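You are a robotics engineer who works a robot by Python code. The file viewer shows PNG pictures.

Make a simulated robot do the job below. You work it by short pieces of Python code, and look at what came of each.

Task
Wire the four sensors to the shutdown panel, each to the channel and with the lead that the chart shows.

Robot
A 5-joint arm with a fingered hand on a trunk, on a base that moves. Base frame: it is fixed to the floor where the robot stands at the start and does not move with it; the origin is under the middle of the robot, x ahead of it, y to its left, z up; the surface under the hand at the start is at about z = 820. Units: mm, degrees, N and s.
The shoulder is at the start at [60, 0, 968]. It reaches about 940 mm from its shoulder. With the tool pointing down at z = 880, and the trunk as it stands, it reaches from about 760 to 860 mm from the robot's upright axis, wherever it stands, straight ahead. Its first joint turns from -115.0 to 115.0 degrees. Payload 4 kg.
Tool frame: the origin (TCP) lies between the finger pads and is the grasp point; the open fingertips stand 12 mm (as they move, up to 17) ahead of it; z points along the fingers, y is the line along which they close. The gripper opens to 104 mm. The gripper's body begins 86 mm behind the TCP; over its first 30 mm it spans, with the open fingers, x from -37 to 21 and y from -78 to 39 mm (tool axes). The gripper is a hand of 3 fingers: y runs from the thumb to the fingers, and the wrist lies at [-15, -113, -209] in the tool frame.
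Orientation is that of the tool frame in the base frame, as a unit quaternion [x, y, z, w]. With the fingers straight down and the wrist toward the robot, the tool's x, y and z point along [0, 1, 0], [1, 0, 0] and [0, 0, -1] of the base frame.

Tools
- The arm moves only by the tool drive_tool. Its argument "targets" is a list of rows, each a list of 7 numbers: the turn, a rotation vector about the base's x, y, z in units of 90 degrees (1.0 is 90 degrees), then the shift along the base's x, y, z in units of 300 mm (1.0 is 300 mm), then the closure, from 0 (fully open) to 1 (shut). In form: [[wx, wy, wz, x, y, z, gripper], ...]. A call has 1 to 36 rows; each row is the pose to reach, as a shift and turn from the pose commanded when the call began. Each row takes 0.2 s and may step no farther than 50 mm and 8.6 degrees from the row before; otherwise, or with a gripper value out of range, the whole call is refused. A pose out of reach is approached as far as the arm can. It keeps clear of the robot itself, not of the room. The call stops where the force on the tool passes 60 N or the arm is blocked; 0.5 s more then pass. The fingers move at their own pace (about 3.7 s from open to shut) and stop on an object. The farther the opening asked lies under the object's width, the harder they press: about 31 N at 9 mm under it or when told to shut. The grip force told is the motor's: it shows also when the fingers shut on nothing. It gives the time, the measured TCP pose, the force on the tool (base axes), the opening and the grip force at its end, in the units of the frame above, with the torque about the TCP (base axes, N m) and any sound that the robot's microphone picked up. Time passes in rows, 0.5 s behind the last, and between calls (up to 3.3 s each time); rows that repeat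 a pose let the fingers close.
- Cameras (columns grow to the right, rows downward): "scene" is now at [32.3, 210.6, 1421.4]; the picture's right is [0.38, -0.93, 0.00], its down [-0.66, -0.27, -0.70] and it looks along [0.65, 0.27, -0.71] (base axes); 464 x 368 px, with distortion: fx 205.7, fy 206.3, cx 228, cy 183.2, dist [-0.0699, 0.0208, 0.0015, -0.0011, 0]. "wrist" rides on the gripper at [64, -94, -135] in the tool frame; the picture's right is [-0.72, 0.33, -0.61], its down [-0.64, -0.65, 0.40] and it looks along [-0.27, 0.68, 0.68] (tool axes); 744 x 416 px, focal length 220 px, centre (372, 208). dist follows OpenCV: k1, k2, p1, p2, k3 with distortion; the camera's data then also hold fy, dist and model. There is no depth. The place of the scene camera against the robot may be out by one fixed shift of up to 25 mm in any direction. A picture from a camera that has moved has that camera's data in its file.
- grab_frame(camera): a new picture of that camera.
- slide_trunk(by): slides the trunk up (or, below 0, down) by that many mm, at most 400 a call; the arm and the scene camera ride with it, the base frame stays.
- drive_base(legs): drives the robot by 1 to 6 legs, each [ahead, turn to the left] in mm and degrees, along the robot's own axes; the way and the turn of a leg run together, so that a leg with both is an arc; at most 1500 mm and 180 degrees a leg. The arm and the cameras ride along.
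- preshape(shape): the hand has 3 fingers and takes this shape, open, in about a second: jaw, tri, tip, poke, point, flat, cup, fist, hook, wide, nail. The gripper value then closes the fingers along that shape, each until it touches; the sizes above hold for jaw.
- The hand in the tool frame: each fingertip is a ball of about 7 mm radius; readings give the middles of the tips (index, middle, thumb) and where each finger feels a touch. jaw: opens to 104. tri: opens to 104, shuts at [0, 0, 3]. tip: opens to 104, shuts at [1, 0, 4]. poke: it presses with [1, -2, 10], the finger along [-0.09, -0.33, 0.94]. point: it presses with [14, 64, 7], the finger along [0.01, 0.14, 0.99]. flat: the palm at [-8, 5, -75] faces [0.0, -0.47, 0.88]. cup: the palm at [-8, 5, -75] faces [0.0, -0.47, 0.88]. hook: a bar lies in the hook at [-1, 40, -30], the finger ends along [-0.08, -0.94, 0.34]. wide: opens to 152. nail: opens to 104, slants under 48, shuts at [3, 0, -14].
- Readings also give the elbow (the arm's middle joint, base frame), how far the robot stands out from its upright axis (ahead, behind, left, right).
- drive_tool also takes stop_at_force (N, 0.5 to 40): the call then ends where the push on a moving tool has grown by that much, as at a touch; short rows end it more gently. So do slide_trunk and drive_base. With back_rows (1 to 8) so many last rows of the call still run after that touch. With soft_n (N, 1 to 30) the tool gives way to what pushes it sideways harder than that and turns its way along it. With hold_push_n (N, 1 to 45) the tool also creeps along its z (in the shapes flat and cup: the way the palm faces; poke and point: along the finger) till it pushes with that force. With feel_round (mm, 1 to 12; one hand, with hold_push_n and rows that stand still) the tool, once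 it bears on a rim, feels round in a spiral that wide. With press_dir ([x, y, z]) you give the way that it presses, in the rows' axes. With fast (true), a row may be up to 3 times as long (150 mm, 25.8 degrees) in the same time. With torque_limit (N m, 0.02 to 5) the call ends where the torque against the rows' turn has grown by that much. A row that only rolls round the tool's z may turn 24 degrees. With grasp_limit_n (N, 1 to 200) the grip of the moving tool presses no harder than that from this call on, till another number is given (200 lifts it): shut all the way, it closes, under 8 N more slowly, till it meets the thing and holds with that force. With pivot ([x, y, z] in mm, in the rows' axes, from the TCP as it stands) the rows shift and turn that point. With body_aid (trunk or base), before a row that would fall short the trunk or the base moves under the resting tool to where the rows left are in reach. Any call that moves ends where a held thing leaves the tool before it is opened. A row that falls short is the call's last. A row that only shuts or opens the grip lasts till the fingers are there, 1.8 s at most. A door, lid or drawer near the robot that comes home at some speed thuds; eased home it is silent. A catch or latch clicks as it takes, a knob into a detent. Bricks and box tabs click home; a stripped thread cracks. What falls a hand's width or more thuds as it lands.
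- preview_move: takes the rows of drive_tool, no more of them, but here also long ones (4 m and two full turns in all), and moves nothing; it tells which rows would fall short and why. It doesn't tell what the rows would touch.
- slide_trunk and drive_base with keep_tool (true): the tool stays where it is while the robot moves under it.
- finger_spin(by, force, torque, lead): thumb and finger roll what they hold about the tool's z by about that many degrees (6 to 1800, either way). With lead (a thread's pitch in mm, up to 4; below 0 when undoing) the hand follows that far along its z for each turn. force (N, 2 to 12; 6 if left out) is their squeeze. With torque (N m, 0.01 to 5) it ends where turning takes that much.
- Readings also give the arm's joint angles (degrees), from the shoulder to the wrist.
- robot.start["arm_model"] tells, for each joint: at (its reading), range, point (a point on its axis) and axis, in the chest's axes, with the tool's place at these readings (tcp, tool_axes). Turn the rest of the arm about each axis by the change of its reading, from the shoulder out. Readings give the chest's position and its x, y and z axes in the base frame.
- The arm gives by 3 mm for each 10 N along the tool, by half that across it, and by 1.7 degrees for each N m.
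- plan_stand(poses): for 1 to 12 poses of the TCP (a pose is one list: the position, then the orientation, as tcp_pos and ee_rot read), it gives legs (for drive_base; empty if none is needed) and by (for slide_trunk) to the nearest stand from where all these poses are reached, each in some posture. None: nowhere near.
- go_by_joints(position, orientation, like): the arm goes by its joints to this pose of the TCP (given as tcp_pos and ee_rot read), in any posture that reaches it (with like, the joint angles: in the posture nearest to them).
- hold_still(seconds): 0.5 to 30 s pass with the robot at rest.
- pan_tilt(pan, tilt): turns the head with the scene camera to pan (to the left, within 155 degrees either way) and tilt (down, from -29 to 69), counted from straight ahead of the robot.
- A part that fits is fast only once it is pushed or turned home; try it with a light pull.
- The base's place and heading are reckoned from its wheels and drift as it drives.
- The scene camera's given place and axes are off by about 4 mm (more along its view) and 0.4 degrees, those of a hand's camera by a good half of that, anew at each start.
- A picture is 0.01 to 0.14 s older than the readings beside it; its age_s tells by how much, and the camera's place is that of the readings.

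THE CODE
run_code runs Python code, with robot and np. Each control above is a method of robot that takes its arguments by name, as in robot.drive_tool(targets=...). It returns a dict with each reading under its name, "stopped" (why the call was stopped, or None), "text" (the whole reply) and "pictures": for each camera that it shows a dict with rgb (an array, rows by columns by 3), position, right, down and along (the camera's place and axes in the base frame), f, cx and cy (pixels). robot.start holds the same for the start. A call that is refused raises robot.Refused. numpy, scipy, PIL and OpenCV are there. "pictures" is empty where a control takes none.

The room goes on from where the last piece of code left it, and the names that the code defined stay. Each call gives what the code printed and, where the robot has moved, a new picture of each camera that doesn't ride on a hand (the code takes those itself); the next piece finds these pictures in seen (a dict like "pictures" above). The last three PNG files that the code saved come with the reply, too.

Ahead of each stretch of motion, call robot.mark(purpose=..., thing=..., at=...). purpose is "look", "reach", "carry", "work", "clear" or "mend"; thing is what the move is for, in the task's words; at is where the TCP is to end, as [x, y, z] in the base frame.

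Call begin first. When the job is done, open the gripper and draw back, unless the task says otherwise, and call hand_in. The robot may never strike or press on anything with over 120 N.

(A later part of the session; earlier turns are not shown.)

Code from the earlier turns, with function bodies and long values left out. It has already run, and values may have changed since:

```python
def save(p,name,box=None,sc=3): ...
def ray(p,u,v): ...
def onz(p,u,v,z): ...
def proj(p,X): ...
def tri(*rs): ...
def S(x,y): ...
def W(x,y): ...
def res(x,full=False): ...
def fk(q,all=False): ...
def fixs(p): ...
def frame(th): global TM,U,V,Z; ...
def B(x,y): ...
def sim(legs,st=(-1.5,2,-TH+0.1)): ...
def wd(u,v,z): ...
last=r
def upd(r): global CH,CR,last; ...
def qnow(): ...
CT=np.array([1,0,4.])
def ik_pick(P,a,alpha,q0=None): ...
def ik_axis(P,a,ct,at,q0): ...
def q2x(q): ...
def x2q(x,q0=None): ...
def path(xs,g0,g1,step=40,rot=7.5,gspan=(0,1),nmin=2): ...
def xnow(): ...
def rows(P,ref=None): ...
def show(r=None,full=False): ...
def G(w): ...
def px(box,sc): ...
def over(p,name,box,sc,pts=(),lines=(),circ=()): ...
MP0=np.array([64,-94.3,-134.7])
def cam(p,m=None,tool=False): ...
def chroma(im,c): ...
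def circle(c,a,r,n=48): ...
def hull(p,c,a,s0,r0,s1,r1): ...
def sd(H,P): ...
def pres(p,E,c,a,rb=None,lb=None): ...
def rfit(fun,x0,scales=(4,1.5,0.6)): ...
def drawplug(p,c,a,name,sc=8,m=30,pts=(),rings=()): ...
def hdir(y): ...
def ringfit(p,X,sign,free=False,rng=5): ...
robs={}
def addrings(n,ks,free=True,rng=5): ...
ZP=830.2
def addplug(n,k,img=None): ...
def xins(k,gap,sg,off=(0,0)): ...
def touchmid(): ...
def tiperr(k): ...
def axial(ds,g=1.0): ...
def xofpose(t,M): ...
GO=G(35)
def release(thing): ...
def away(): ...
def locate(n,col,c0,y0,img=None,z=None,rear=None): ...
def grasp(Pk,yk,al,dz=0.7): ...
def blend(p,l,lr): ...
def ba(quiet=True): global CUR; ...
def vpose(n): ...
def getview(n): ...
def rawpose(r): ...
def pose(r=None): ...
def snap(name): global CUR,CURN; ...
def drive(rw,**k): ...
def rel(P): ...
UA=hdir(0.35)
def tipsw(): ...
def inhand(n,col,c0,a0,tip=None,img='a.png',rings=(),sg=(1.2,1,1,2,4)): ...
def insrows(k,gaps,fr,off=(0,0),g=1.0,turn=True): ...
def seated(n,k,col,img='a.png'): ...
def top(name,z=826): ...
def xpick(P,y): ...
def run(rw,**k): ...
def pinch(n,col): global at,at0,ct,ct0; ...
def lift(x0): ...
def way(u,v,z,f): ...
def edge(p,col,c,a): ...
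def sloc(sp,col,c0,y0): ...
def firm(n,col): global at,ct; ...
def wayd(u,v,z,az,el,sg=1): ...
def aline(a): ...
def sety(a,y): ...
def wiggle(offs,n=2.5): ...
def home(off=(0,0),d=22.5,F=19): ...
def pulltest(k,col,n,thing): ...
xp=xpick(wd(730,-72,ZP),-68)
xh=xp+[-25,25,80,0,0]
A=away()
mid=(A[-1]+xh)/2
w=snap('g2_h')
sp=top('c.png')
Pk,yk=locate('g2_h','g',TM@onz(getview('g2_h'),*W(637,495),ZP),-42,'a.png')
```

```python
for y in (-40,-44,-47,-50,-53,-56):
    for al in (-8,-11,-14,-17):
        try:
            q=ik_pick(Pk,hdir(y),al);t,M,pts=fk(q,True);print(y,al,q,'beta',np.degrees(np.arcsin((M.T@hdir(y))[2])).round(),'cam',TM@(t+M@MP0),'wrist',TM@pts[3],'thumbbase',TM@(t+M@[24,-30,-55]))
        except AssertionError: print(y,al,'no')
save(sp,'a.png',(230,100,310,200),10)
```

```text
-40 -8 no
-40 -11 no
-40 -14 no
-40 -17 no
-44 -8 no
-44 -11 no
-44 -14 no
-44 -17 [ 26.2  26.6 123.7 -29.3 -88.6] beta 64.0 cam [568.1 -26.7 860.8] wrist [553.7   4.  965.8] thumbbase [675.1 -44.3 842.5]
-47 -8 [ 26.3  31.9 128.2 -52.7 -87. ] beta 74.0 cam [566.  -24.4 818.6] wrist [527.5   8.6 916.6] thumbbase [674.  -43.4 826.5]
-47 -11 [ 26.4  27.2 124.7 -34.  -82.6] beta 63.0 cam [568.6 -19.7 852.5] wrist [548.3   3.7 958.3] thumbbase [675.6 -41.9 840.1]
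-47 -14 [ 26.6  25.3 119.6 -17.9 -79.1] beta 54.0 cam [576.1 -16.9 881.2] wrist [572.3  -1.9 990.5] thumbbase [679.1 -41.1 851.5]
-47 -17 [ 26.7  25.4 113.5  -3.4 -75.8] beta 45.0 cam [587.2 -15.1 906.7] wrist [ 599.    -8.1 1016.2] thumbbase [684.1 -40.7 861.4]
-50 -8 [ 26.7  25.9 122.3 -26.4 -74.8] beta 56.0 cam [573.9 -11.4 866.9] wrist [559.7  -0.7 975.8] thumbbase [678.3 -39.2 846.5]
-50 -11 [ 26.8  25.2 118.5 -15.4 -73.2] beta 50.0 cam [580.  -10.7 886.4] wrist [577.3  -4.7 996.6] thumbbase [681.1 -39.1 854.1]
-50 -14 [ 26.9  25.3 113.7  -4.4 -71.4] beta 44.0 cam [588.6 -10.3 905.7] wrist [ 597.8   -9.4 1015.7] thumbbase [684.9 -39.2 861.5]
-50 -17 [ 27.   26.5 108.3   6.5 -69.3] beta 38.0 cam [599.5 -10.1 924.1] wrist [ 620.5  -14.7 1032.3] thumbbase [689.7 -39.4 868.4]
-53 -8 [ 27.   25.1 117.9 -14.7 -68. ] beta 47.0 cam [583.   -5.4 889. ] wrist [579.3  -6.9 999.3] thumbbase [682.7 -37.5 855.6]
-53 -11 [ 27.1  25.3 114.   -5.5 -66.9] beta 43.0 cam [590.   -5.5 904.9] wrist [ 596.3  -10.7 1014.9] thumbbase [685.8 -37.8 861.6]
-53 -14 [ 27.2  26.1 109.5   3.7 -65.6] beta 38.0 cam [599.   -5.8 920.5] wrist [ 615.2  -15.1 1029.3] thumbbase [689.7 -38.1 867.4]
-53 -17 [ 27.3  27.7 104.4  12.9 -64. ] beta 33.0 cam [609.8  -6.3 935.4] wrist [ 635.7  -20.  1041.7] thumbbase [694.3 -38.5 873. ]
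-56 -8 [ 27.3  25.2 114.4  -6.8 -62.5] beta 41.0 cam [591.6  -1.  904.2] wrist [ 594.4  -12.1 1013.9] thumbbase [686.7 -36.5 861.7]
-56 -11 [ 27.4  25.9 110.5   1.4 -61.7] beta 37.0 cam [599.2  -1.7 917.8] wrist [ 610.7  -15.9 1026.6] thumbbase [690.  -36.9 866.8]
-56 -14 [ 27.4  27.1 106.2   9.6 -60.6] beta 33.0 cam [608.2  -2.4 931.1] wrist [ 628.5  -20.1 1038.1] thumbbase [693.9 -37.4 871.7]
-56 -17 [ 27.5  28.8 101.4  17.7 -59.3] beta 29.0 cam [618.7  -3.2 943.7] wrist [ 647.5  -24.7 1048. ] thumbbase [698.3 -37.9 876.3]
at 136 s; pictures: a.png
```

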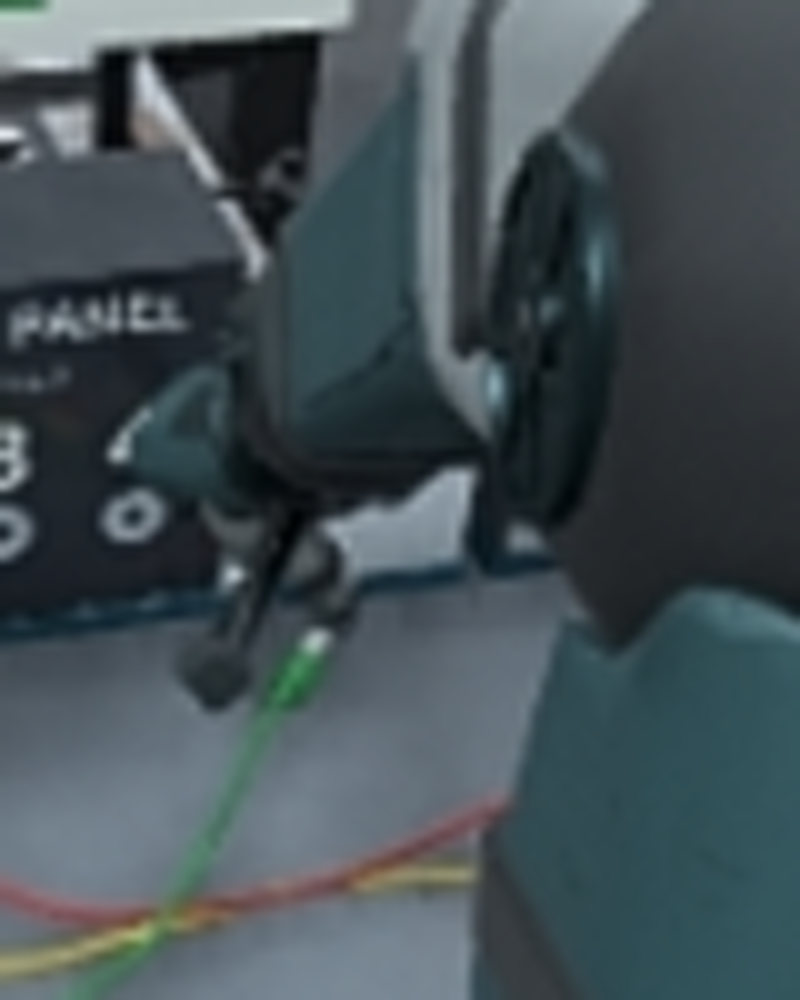

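```python
yg=-52.5;nrm=hdir(yg+90)
xp=q2x(ik_pick(Pk-3*nrm,hdir(yg),-10.5));print(xp)
run(rel(path([xnow(),xp+[-8,6,45,0,0],xp+[0,0,20,0,0],xp+[0,0,8,0,0]],GO,GO,step=22)))
w=snap('g2_g');addrings('g2_g',['3','4']);ba();Pk,yk=locate('g2_g','g',TM@Pk,yk,'a.png');save(w,'b.png',None,2);print(tipsw())
```

```text
[736.9 -70.5 828.5 131.7 -68.5]
t 137.6 x [736.9 -69.5 836.9 131.5 -68.1] F [0.7 0.1 0.9] T [-0.01, 0.0, 0.0] w 34.6 0.0 chestz 968.5 stop None
    fingertips: [[-0.2, 24.5, 3.9], [-9.1, -3.7, -48.2], [-0.5, -24.6, 2.8]] | joints allow a turn about the tool's z of: [0.0, 0.0]
g2_g 3 [470.8 121.6] [ 2.3 -1.7] 13.5 2.05
g2_g 4 [444.3 192.9] [-4.8  3.8] 11.4 0.21
cost 124.5 250 mount [-2.  -0.1  0.3] [-18.8  -4.3   9.7] face [ -0.3 794.  882.6 794.1 882.5 828.4]
g2_g g [742.  -67.9 -40.1] inl 117
a.png origin [316 199] scale 8
[array([757.1, -55.5, 833.2]), array([718.4, -84.2, 842.9])]
at 138 s; pictures: scene, a.png, b.png
```

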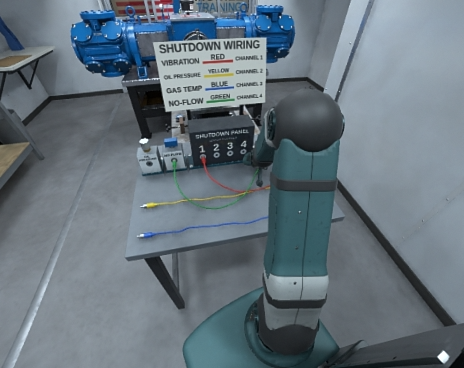

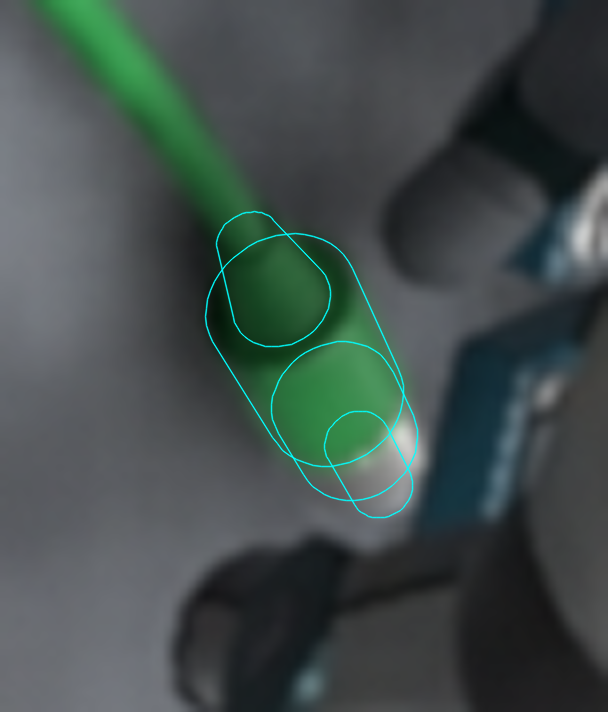

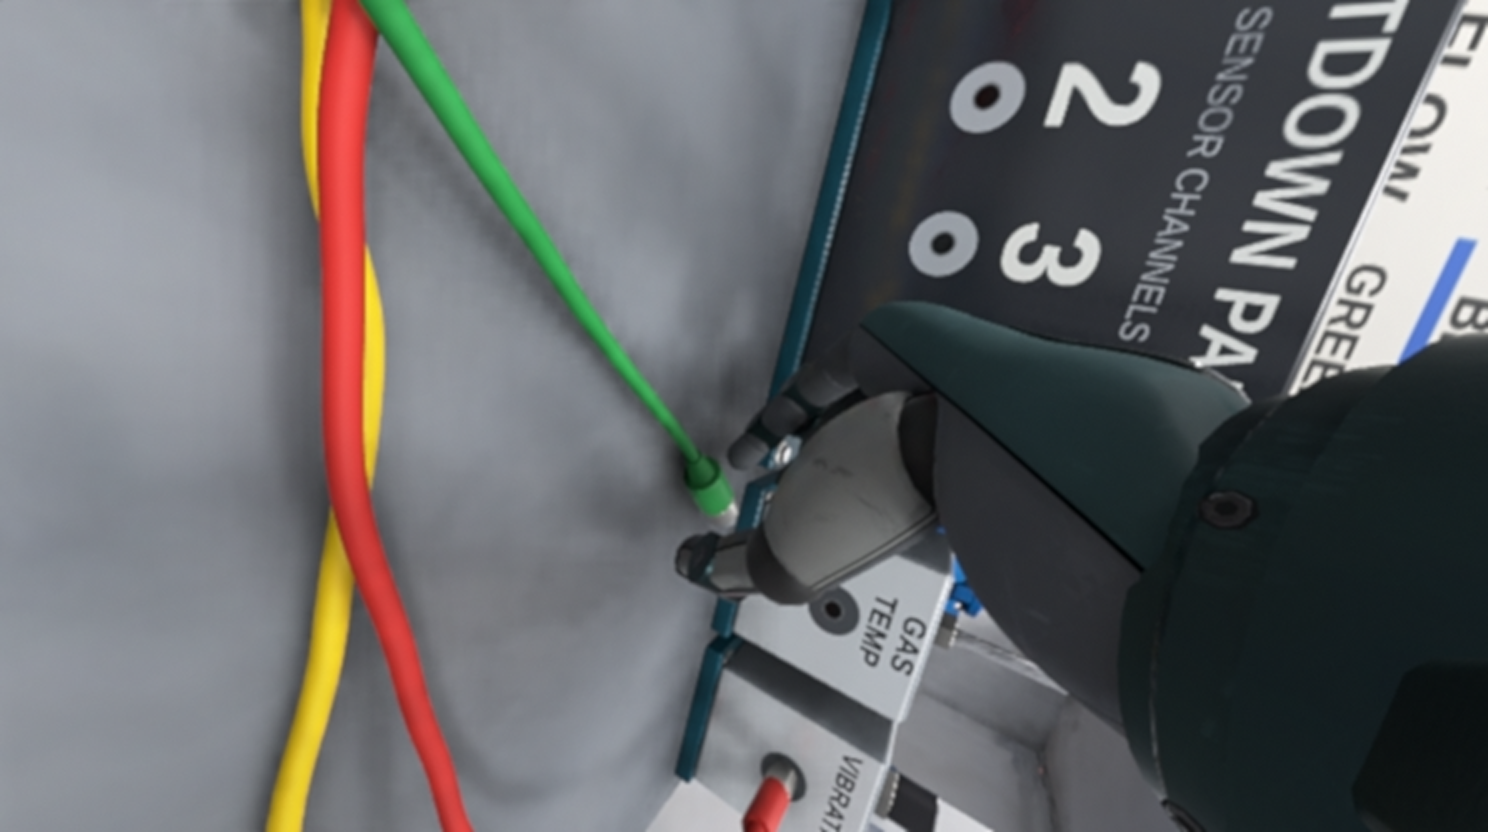

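```python
del robs['g2_g','4'];ba();addrings('g2_g',['2']);addrings('g2_g',['gas'],free=False,rng=3);ba()
Pk2,yk=locate('g2_g','g',TM@Pk,yk)
vs=[getview('g2_h'),getview('g2_g')];Es=[edge(p,'g',Pk2,hdir(yk)) for p in vs]
def ax(az,el): return hdir(az)*np.cos(np.radians(el))+Z*np.sin(np.radians(el))
f=rfit(lambda x:np.concatenate([pres(p,E,wd(*x[:3]),ax(*x[3:]))+.4 for p,E in zip(vs,Es)]),[739.5,-68.5,828.5,-40,0],(1,.5));print(f.x,tipsw())
Pk=(Pk2+wd(739.3,-68.7,ZP))/2
x0=xnow();side=hdir(-42+90)
xa=q2x(ik_pick(Pk-3*side-.5*hdir(yk),hdir(yg),-10.5));xa[2]=832.3
xb=q2x(ik_pick(Pk-10*side-.5*hdir(yk),hdir(yg-1),-10.5));xb[2]=830.8
P=[fk(x2q(x))+(g,) for x,g in (((x0+xa)/2,G(24)),(xa,G(24)),(xa*.6+xb*.4,G(24)),(xa*.2+xb*.8,G(24)),(xb,G(24)),(xb,G(24)))]
drive(rel(P),hold_push_n=2.5,press_dir=[0,0,-1],grasp_limit_n=16);print(tipsw())
w=snap('g2_g2');addrings('g2_g2',['2','3']);ba();Pk,yk=locate('g2_g2','g',TM@(Pk-6*side),-44,'a.png');print(xnow(),tipsw())
```

```text
cost 64.2 248 mount [-2.  -0.2  0.2] [-17.5  -4.7  10.8] face [ -0.3 794.  882.8 794.1 882.6 828.4]
g2_g 2 [492.8  48.4] [ 0.3 -0.3] 13.3 2.01
g2_g gas [416.4 304.7] [0.5 0.9] 12.7 1.55
cost 65.5 252 mount [-2.1 -0.2  0.3] [-16.2  -5.4  11.5] face [ -0.3 794.1 882.6 794.1 882.5 828.3]
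g2_g g [739.3 -67.5 -39.9] inl 107
[736.4 -65.9 829.1 -44.6  10.2] [array([757.2, -56.3, 832. ]), array([718.5, -84.9, 841.8])]
t 139.3 x [731.9 -74.5 829.6 132.1 -67.8] F [-1.8 -0.9  5.8] T [0.04, 0.0, -0.01] w 22.1 0.0 chestz 968.5 stop None
    fingertips: [[-0.3, 17.8, 4.2], [-8.9, -3.7, -46.9], [0.3, -20.4, 2.7]] | touch: [[3.3, 17.8, 12.1], -, -] | joints allow a turn about the tool's z of: [0.0, 0.0]
[array([746.7, -64.8, 827.1]), array([715.8, -85.9, 834.7])]
g2_g2 2 [501.   42.7] [-0.7 -0.7] 13.3 1.98
g2_g2 3 [479.1 116.9] [-0.6 -0.7] 13.4 2.04
cost 66.4 256 mount [-2.1 -0.1  0.5] [-15.3  -5.9  11.7] face [ -0.3 794.2 882.4 794.2 882.4 828.1]
g2_g2 g [733.6 -73.7 -40.1] inl 90
a.png origin [320 204] scale 8
[732.  -74.7 829.9 132.1 -67.8] [array([746.9, -65. , 827.5]), array([715.9, -86.1, 835. ])]
at 139 s; pictures: scene, a.png
```

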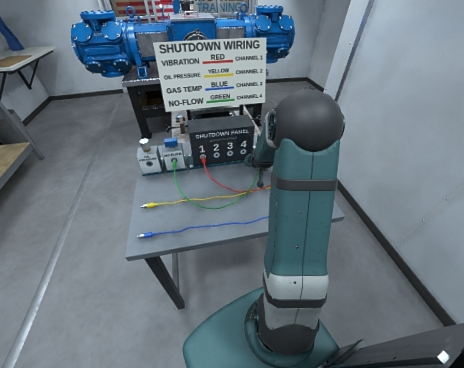

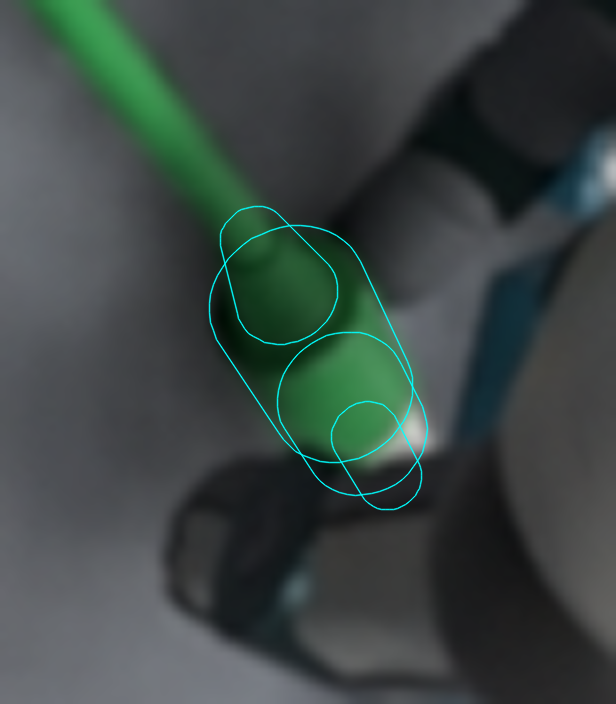

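```python
t,M=pose();c=t+M@CT;x0=xnow()
xa=q2x(ik_pick(c,hdir(-55),-8.5));xb=q2x(ik_pick(c-2*side-.6*Z,hdir(-60),-3.5))
P=[fk(x2q(x))+(1,) for x in (xa,xa,xa,xa*.65+xb*.35,xa*.3+xb*.7,xb,xb)]
drive(rel(P),hold_push_n=3,press_dir=[0,0,-1],grasp_limit_n=16);print(tipsw())
w=snap('g2_c');addrings('g2_c',['3']);ba();Pk,yk=locate('g2_c','g',xnow()[:2],-58,'a.png');print(xnow(),tipsw())
t,M=pose();ct0=M.T@(Pk-t);at0=M.T@hdir(yk);print(ct0,at0*100,aline(at0));save(w,'b.png',(320,200,410,300),10)
```

```text
t 141.3 x [731.  -76.2 830.  129.8 -58.4] F [0.7 1.2 4.4] T [0.02, -0.01, 0.03] w 10.3 15.4 chestz 968.5 stop None
    fingertips: [[1.6, 12.0, 4.3], [-8.1, -3.1, -56.2], [-2.0, -11.5, 2.7]] | touch: [[0.6, 8.1, 5.0], -, [1.0, -6.7, 4.8]] | joints allow a turn about the tool's z of: [0.0, 0.0]
[array([741.2, -70. , 828.6]), array([721.9, -83.1, 833.6])]
g2_c 3 [459.4  93.1] [-0.2 -0.5] 13.4 2.0
cost 66.7 258 mount [-2.1 -0.1  0.6] [-14.8  -6.   11.7] face [ -0.3 794.2 882.3 794.2 882.3 828.1]
g2_c g [733.3 -78.4 -47.8] inl 83
a.png origin [320 207] scale 8
[731.  -76.4 830.  129.8 -58.4] [array([741.2, -70.2, 828.7]), array([721.9, -83.3, 833.7])]
[0.1 1.1 7.3] [-74.6  21.1  63.2] 0.07125687473803537
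at 141 s; pictures: scene, a.png, b.png
```

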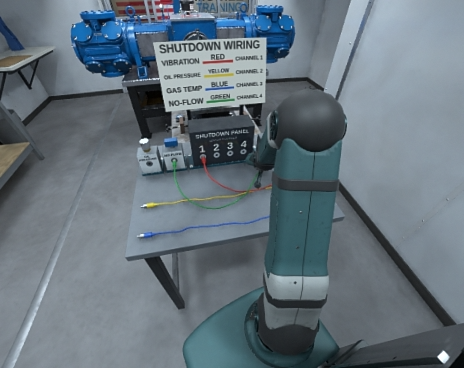

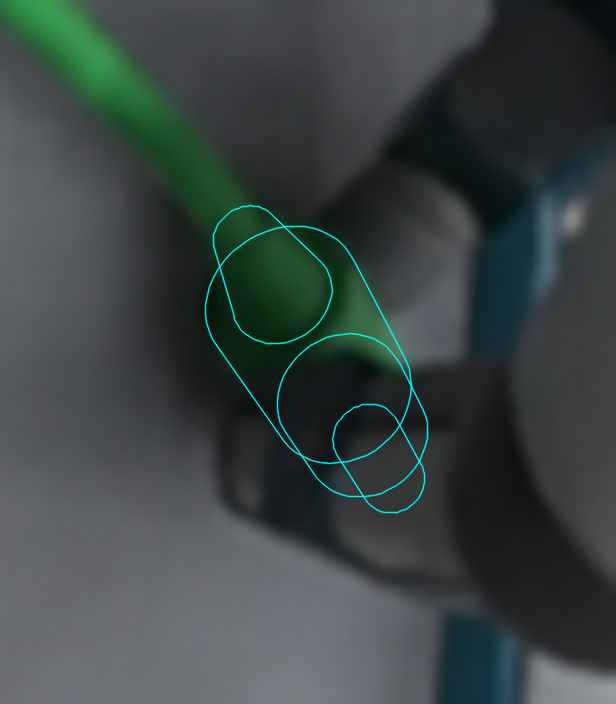

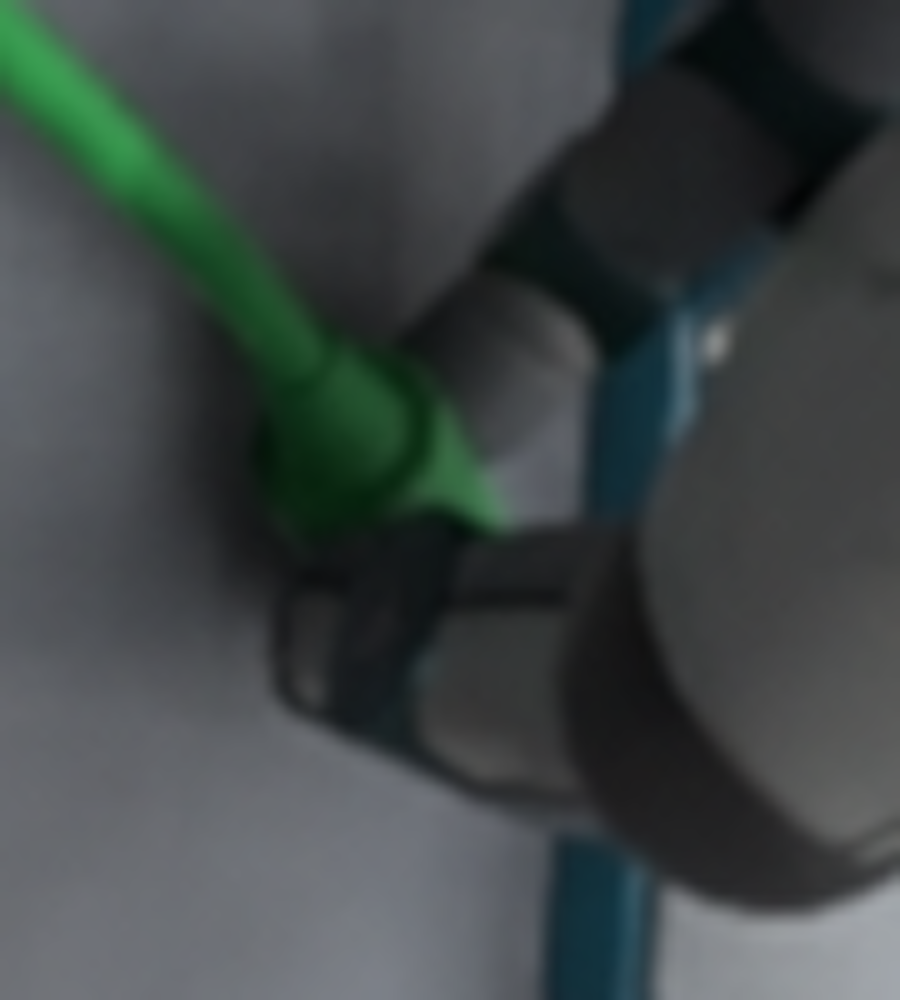

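```python
x0=xnow();xb=q2x(ik_pick(wd(703,-103,831.2),hdir(-68),-3));print(xb)
drive(rel(path([x0,(x0+xb)/2+[2,-2,.5,0,0],xb],1,1,step=8)));print(tipsw())
drive([[0,0,0,0,0,0,G(24)]])
w=snap('g2_g3');addrings('g2_g3',['3','4'],rng=3);ba();Pk,yk=locate('g2_g3','g',xnow()[:2]+[2,-2],-58,'a.png');print(xnow(),tipsw());save(w,'b.png',None,2)
```

```text
[ 703.  -103.   831.2  133.6  -51.2]
t 143.2 x [ 702.3 -103.9  831.4  133.8  -51.2] F [2.3 0.2 3.6] T [-0.02, -0.02, 0.04] w 10.8 16.6 chestz 968.5 stop None
    fingertips: [[2.0, 12.2, 4.2], [-7.8, -2.0, -59.4], [0.5, -11.1, 1.8]] | touch: [[3.0, 8.5, 5.1], -, [2.4, -5.9, 4.2]] | joints allow a turn about the tool's z of: [0.0, 0.0]
[array([713.3, -98.7, 830. ]), array([ 691.9, -107.2,  834.1])]
t 145.2 x [ 702.2 -103.6  831.7  134.   -51.1] F [-0.5  0.7  0.1] T [0.0, 0.0, -0.03] w 23.4 0.1 chestz 968.5 stop None
    mean force: [0.16, 0.09, 0.55] | fingertips: [[-0.1, 18.5, 3.2], [-9.0, -3.7, -49.9], [-0.2, -19.9, 3.3]] | joints allow a turn about the tool's z of: [0.0, 0.0]
g2_g3 3 [447.5  36.9] [0.  0.8] 13.3 2.03
g2_g3 4 [446.5 113.4] [-0.1  0.2] 13.4 2.01
cost 67.4 262 mount [-2.1 -0.1  0.5] [-14.5  -6.2  11.8] face [ -0.3 794.2 882.3 794.2 882.3 828.1]
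g2_g3 g [ 703.2 -102.4  -58.4] inl 114
a.png origin [315 202] scale 8
[ 702.1 -103.4  831.8  134.   -51.2] [array([719.5, -97. , 832. ]), array([ 684. , -111.3,  834.2])]
at 145 s; pictures: scene, a.png, b.png
```

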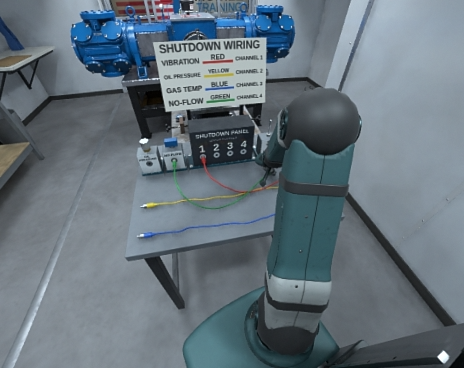

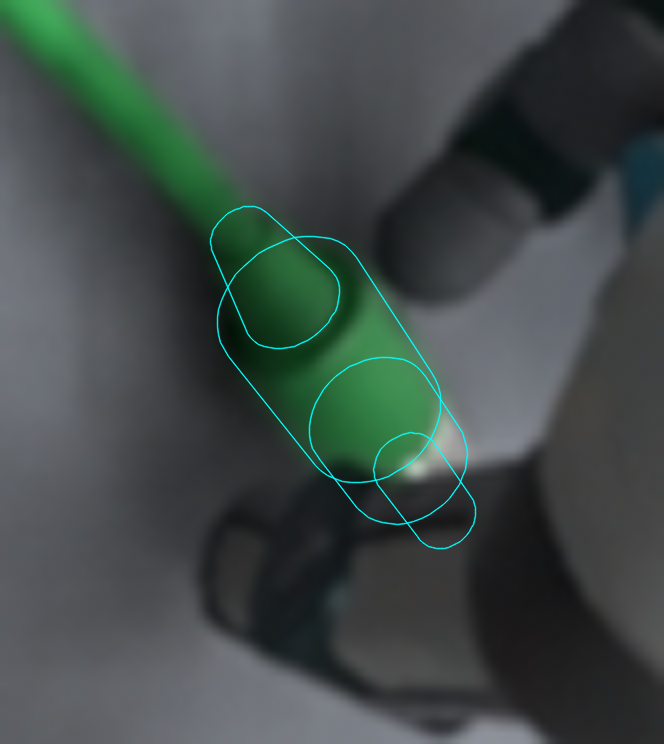

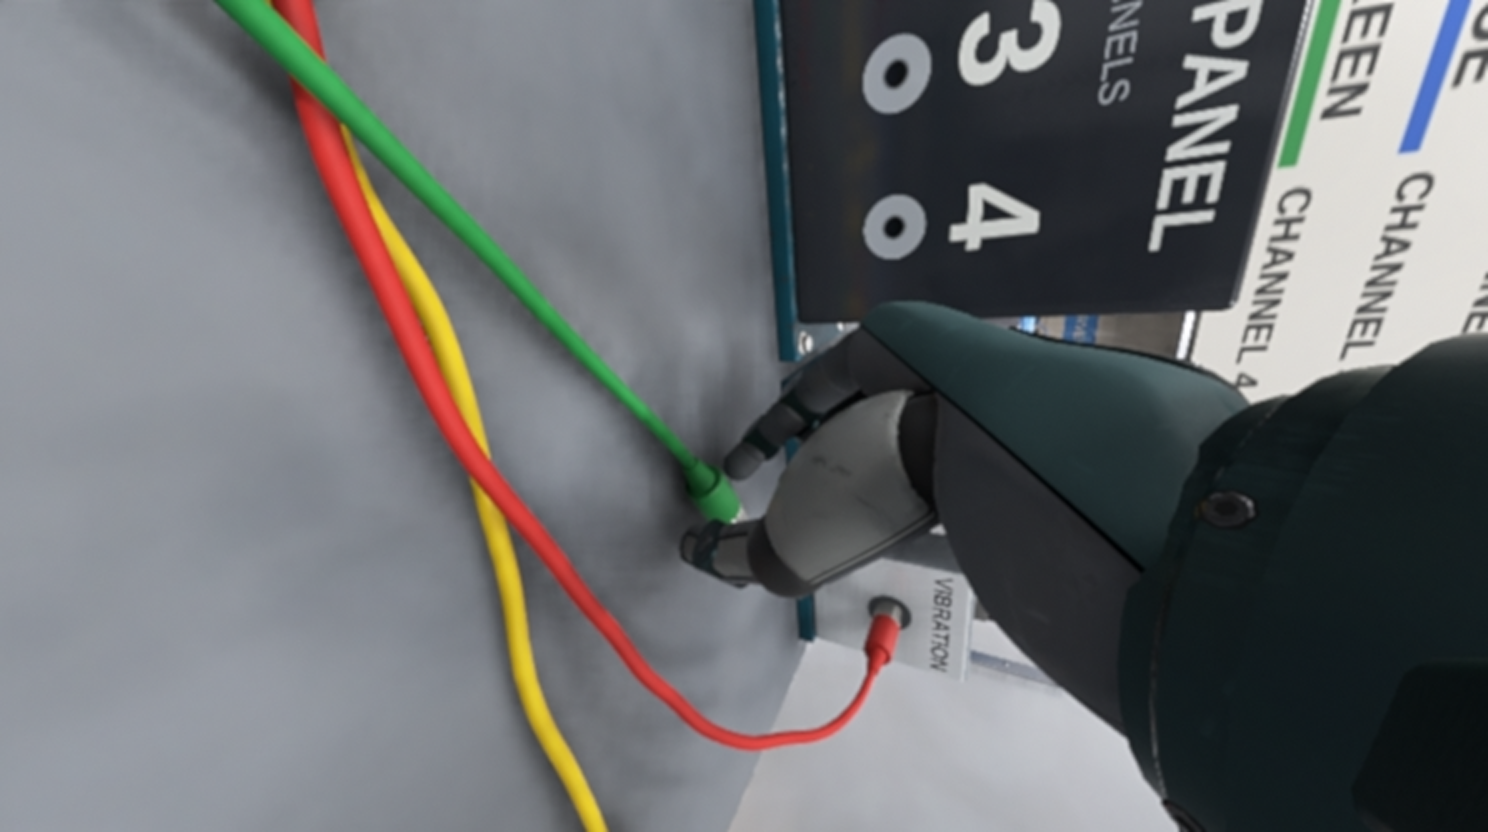

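```python
x0=xnow();xp=q2x(ik_pick(Pk+.8*hdir(yk+90)-.5*hdir(yk),hdir(-63.5),-3));xp[2]=828.3;print(xp)
g=G(24)
drive(rel([fk(x2q(x0*(1-f)+f*xp))+(g_,) for f,g_ in ((.5,g),(1,g),(1,g),(1,g),(1,1),(1,1),(1,1))]),hold_push_n=3,press_dir=[0,0,-1],grasp_limit_n=16)
w=snap('g2_c2');addrings('g2_c2',['3','4'],rng=3);ba();Pk,yk=locate('g2_c2','g',TM@Pk,-61,'a.png');print(xnow(),tipsw())
t,M=pose();ct0=M.T@(Pk-t);at0=M.T@hdir(yk);print(ct0,at0*100,aline(at0));save(w,'b.png',(320,200,410,300),10)
```

```text
[ 703.6 -101.5  828.3  129.5  -57.6]
t 147.8 x [703.1 -99.8 829.  129.  -57.5] F [2.  0.2 1.9] T [0.05, -0.06, 0.01] w 9.8 15.9 chestz 968.5 stop None
    mean force: [0.54, 0.64, 3.67] | fingertips: [[1.1, 12.0, 4.1], [-8.5, -3.0, -54.9], [0.1, -12.3, 3.1]] | touch: [[-0.1, 9.5, 6.4], -, [1.1, -6.9, 2.2]] | joints allow a turn about the tool's z of: [0.0, 0.0]
g2_c2 3 [464.6  62. ] [ 0.6 -1.3] 13.4 2.05
g2_c2 4 [455.1 132. ] [ 0.5 -1.2] 13.5 2.05
cost 69.5 266 mount [-2.1 -0.1  0.6] [-14.6  -6.   11.8] face [ -0.3 794.2 882.3 794.2 882.3 828.1]
g2_c2 g [ 705.4 -102.8  -61.9] inl 81
a.png origin [322 203] scale 8
[ 703.1 -100.4  828.8  129.1  -57.5] [array([713.8, -95.1, 828.1]), array([ 692.2, -106. ,  830.6])]
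[-1.   1.1  6.6] [-75.5   3.   65.5] 0.004092181706081332
at 148 s; pictures: scene, a.png, b.png
```

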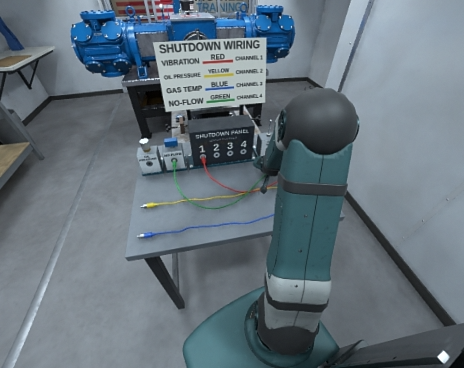

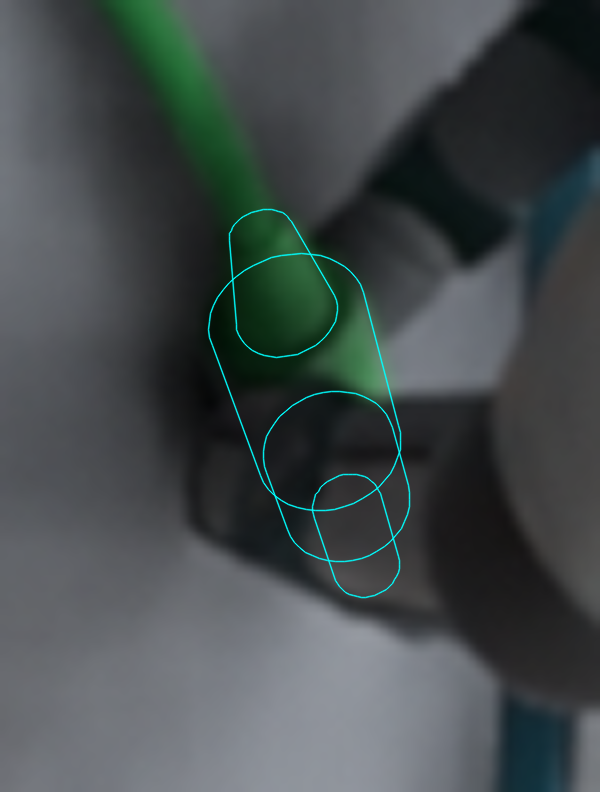

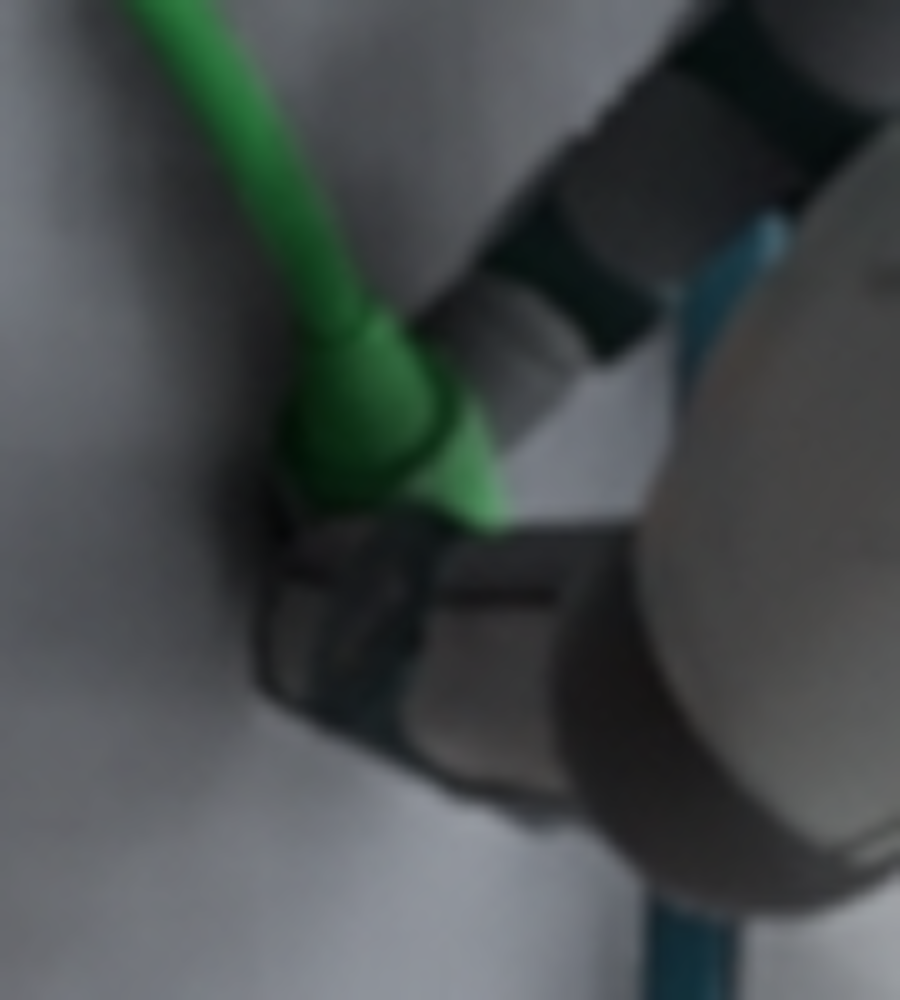

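```python
ct0=np.array([-.3,0,5.3]);at0=sety(at0,.01)
firm('g2_f','g');ct,at=ct0,at0
xi=xins('4',12,-1);x0=xnow();print(xi)
robot.mark(purpose='carry',thing='green lead, plug for channel 4',at=list(fk(x2q(xins('4',-13,-1)))[0]))
P=lift(x0)+path([x0+[0,0,13,0,0],x0+[0,3,40,0,0],way(700,-50,885,.6),xi+[-25,0,0,0,0],xi],1,1,step=22)
run(rel(P))
w=snap('g2_i');addrings('g2_i',['4'],free=False,rng=3);addrings('g2_i',['gas']);ba();print(aline(at));ct1,at1=inhand('g2_i','g',ct,at,rings=['4'],sg=(1,1,1,2,5));save(w,'b.png',None,2);sp=top('c.png')
```

```text
t 148.4 x [703.1 -99.7 829.  129.1 -57.5] F [0.7 0.  3.2] T [0.01, -0.06, 0.03] w 7.3 31.0 chestz 968.5 stop None
    mean force: [0.34, -0.14, 2.9] | fingertips: [[1.1, 12.0, 4.1], [-9.3, -1.9, -57.9], [0.1, -10.9, 2.8]] | touch: [[1.4, 8.6, 5.2], -, [1.2, -7.2, 1.7]] | joints allow a turn about the tool's z of: [0.0, 0.0]
[array([713.9, -94.3, 828.3]), array([ 693.4, -104.4,  831. ])]
inhand [ 0.1  0.6 -0.4 -0.5  2.  -0.2] c [-0.2  0.6  4.9] a [-77.8   0.1  62.9] 96
a.png origin [317 197] scale 8
[ 745.3   -6.9  882.4  147.9 -122.5]
t 152.1 x [ 745.6   -9.1  879.5  147.9 -122.6] F [ 0.4  0.4 -0.1] T [-0.01, 0.0, 0.0] w 8.9 14.3 chestz 968.5 stop None
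    fingertips: [[0.5, 12.2, 4.3], [-8.9, -2.4, -59.2], [-0.3, -12.4, 3.6]] | touch: [[0.9, 6.5, 3.4], -, [1.3, -6.3, 3.1]] | joints allow a turn about the tool's z of: [0.0, 0.0]
g2_i 4 [371.  283.2] [-1.4  0.4] 12.6 1.03
g2_i gas [242.  343.4] [-0.9 -1.2] 12.6 1.93
cost 76.1 270 mount [-2.2 -0.1  0.5] [-14.9  -7.1  10.4] face [ -0.3 794.2 882.3 794.2 882.2 828.1]
0.0059000827928958515
inhand [-0.  -0.5  0.1 -1.1  2.4  0.1] c [-0.3 -0.5  5.4] a [-78.2  -0.9  62.3] 104
a.png origin [316 198] scale 8
tip-socket [-11.6  -1.3  -0.5] axis [57.2  1.4  2.4]
at 152 s; pictures: scene, a.png, b.png, c.png
```

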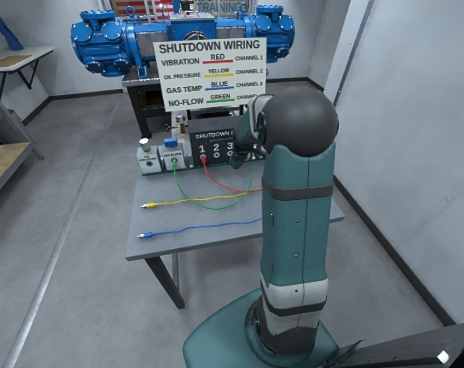

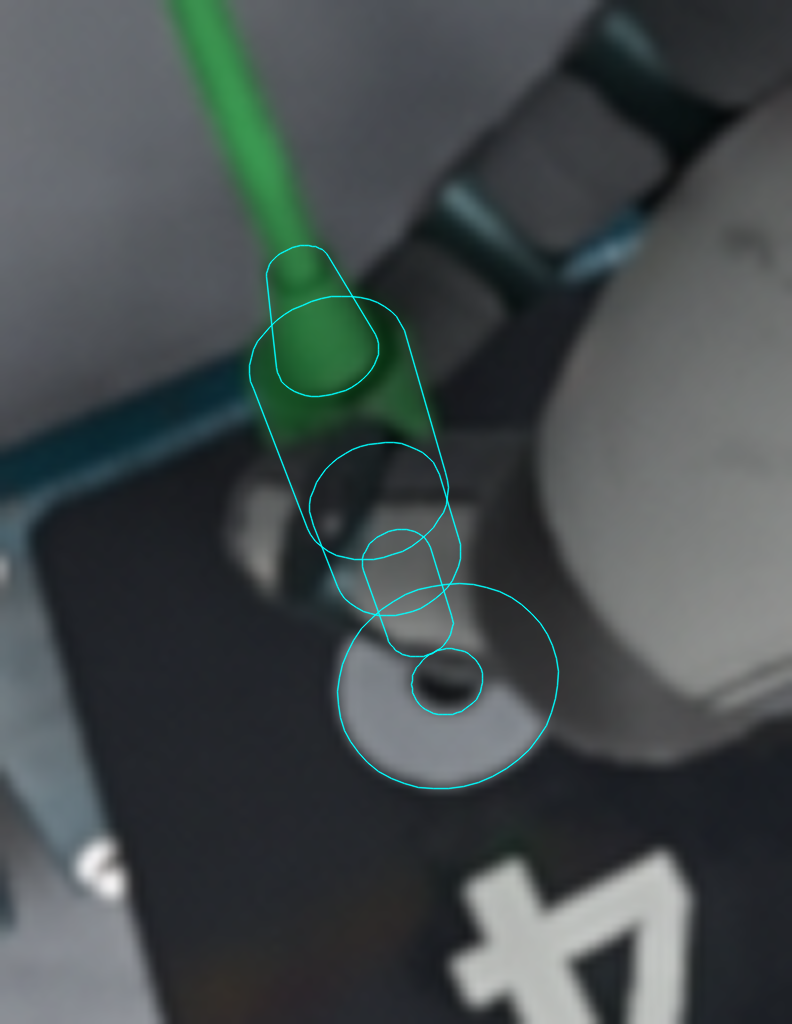

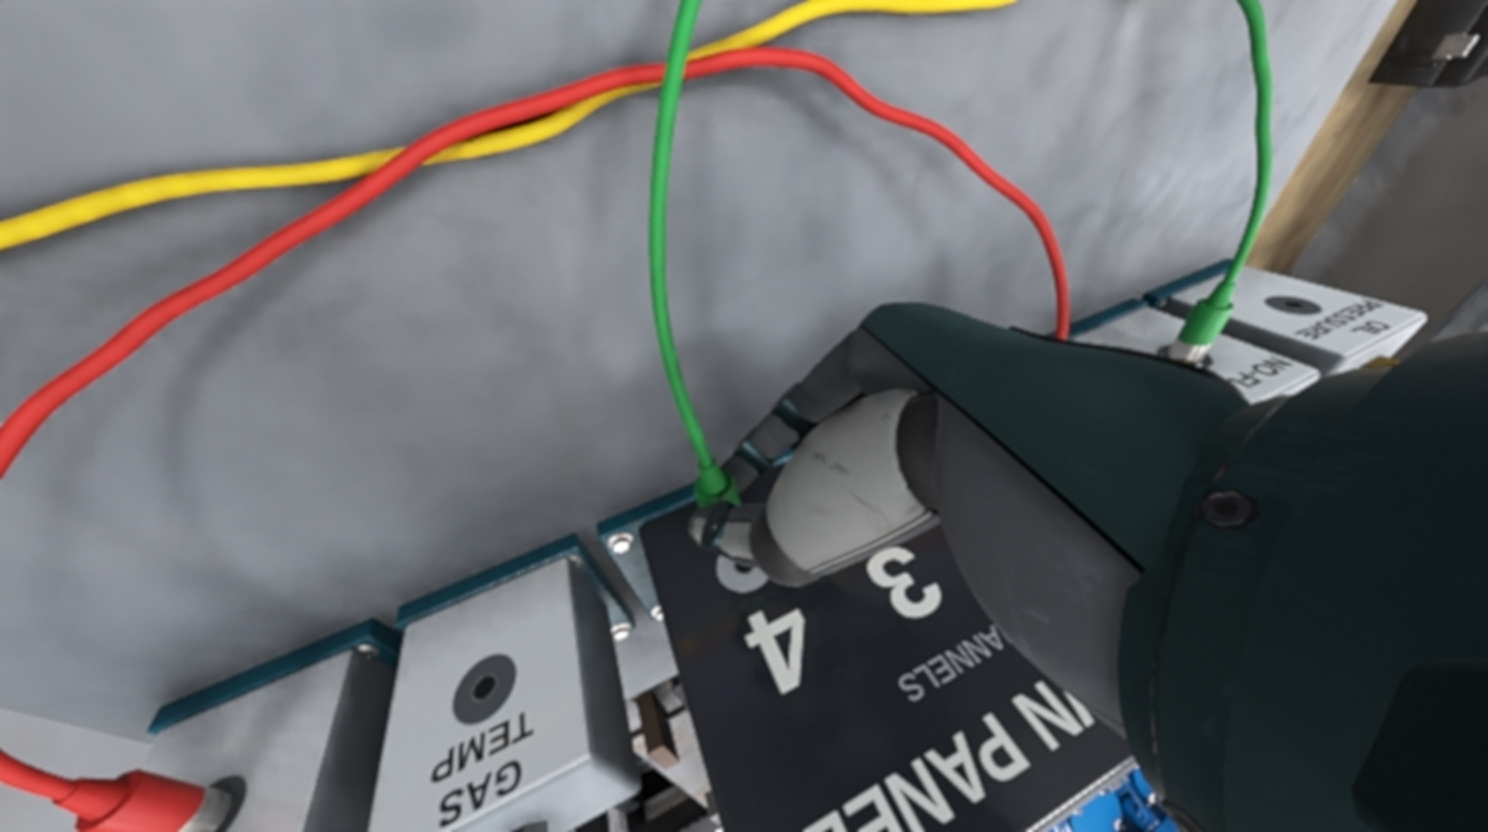

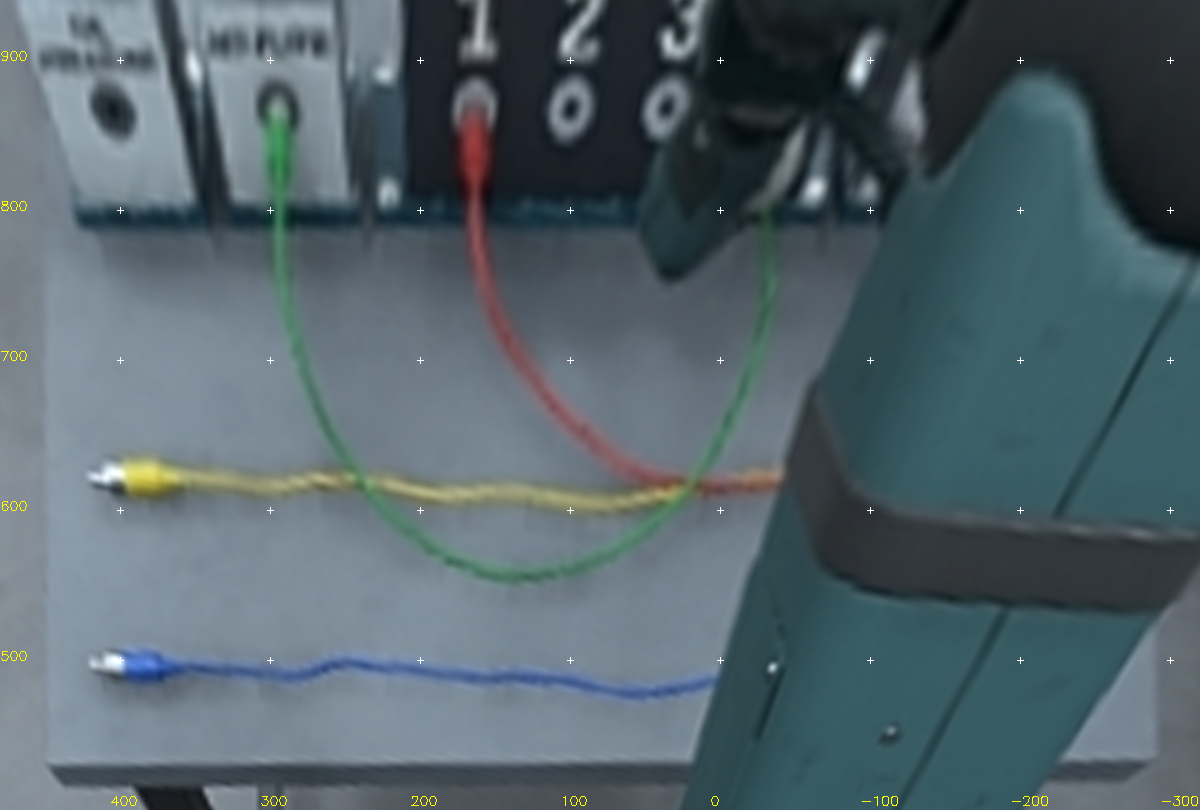

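```python
ct=np.array([-.2,-.3,5.1]);at=sety((at+at1)/2,0.0);print(tiperr('4'))
robot.mark(purpose='work',thing='green lead, plug into channel 4',at=list(pose()[0]+25*UA))
drive(insrows('4',[8,4.5,2.5],[.55,.85],off=(.7,1.3),turn=False))
w=snap('g2_j');addrings('g2_j',['4'],free=False,rng=2);addrings('g2_j',['gas','oil']);ba();print(tiperr('4'),aline(at));ct1,at1=inhand('g2_j','g',ct,at,rings=['4'],sg=(1,1,1,2,5))
```

```text
[-11.8  -1.4  -1.4]
t 153.0 x [ 754.5   -6.8  881.9  147.9 -122.4] F [ 0.7 -0.1 -0.2] T [0.01, 0.0, 0.01] w 8.9 13.9 chestz 968.5 stop None
    fingertips: [[0.5, 12.2, 4.3], [-8.9, -2.4, -59.2], [-0.3, -12.4, 3.6]] | touch: [[0.3, 6.9, 3.3], -, [0.8, -6.5, 2.7]] | joints allow a turn about the tool's z of: [0.0, 0.0]
g2_j 4 [366.9 277. ] [-0.6  0.3] 12.9 0.93
g2_j gas [234.2 338.3] [ 0.1 -0.7] 12.6 1.91
g2_j oil [646.  145.9] [-0.9  0.1] 12.3 2.01
cost 78.6 276 mount [-2.2 -0.1  0.5] [-15.5  -7.1  10.4] face [ -0.3 794.2 882.4 794.2 882.2 828.1]
[-3.2  0.6  0.9] 0.006804907396390182
inhand [ 0.3 -0.2 -0.3 -1.6  3.   0.1] c [ 0.1 -0.5  4.8] a [-80.1  -2.8  59.8] 98
a.png origin [316 197] scale 8
tip-socket [-3.7  1.2  3. ] axis [57.1  1.9  4.5]
at 153 s; pictures: scene, a.png
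```

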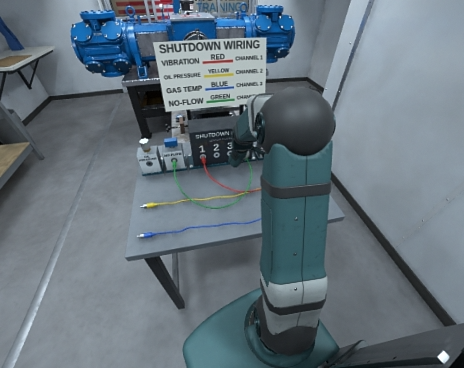

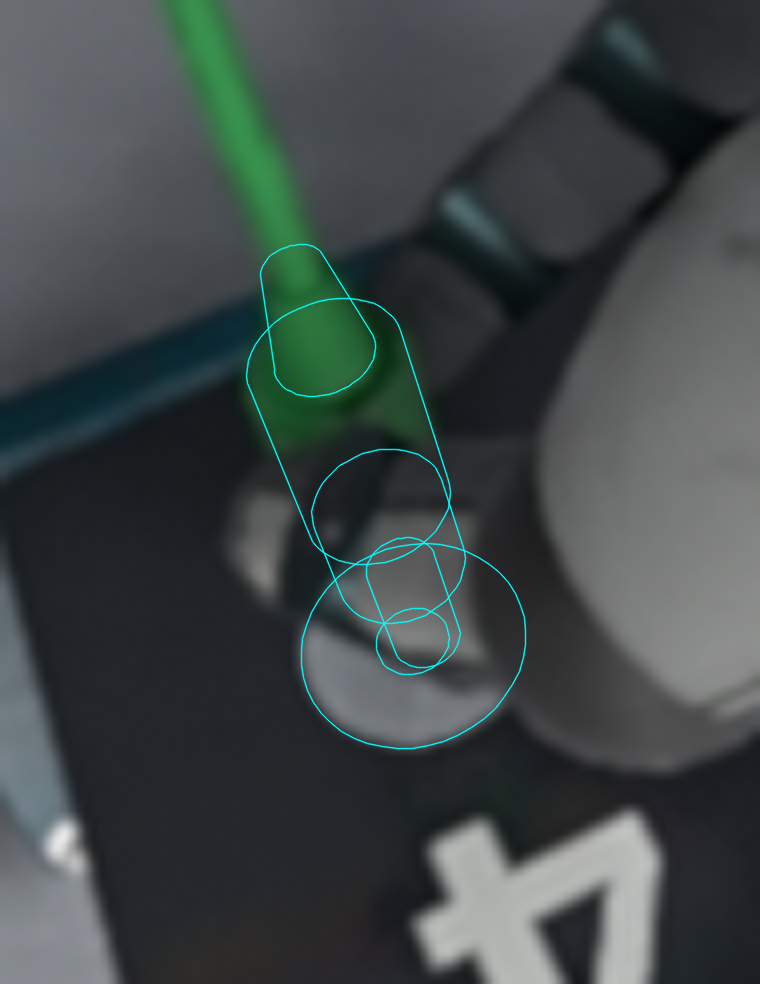

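```python
drive(axial(np.arange(1.5,10.6,1.5)),stop_at_force=3.5)
w=snap('g2_k');addrings('g2_k',['gas','oil']);ba();print(tiperr('4'),aline(at));ct1,at1=inhand('g2_k','g',ct,at,rings=['4'],sg=(2,1,1,1,2))
```

```text
t 155.2 x [ 762.8   -7.5  882.   148.  -122.3] F [-1.3  0.3  0.2] T [0.02, -0.02, 0.05] w 6.9 25.1 chestz 968.5 stop stopped in row 7: the force on the tool changed by as much as was asked; the commanded pose now lies on the row's line, as far along as the tool got
    fingertips: [[0.8, 10.7, 3.5], [-8.9, -2.4, -59.2], [0.7, -11.8, 1.7]] | touch: [[1.2, 7.9, 4.3], -, [0.6, -7.6, 3.1]] | joints allow a turn about the tool's z of: [0.0, 0.0] | stopped in row 7: the force on the tool changed by as much as was asked; the commanded pose now lies on the row's line, as far along as the tool got
g2_k gas [228.2 335.5] [-0.9  0.3] 12.7 1.88
g2_k oil [651.3 140. ] [0.9 0.6] 12.4 1.97
cost 80.2 280 mount [-2.2 -0.1  0.5] [-14.9  -7.5   9.6] face [ -0.3 794.2 882.4 794.2 882.2 828.2]
[5.5 0.  0.1] -0.04774205686364841
inhand [ 1.1  0.  -0.3 -0.4  1.9  0.2] c [ 0.9 -0.3  4.8] a [-79.   -0.7  61.3] 100
a.png origin [315 196] scale 8
tip-socket [4.4 0.4 0.8] axis [57.2  2.   2.7]
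at 155 s; pictures: scene, a.png
```

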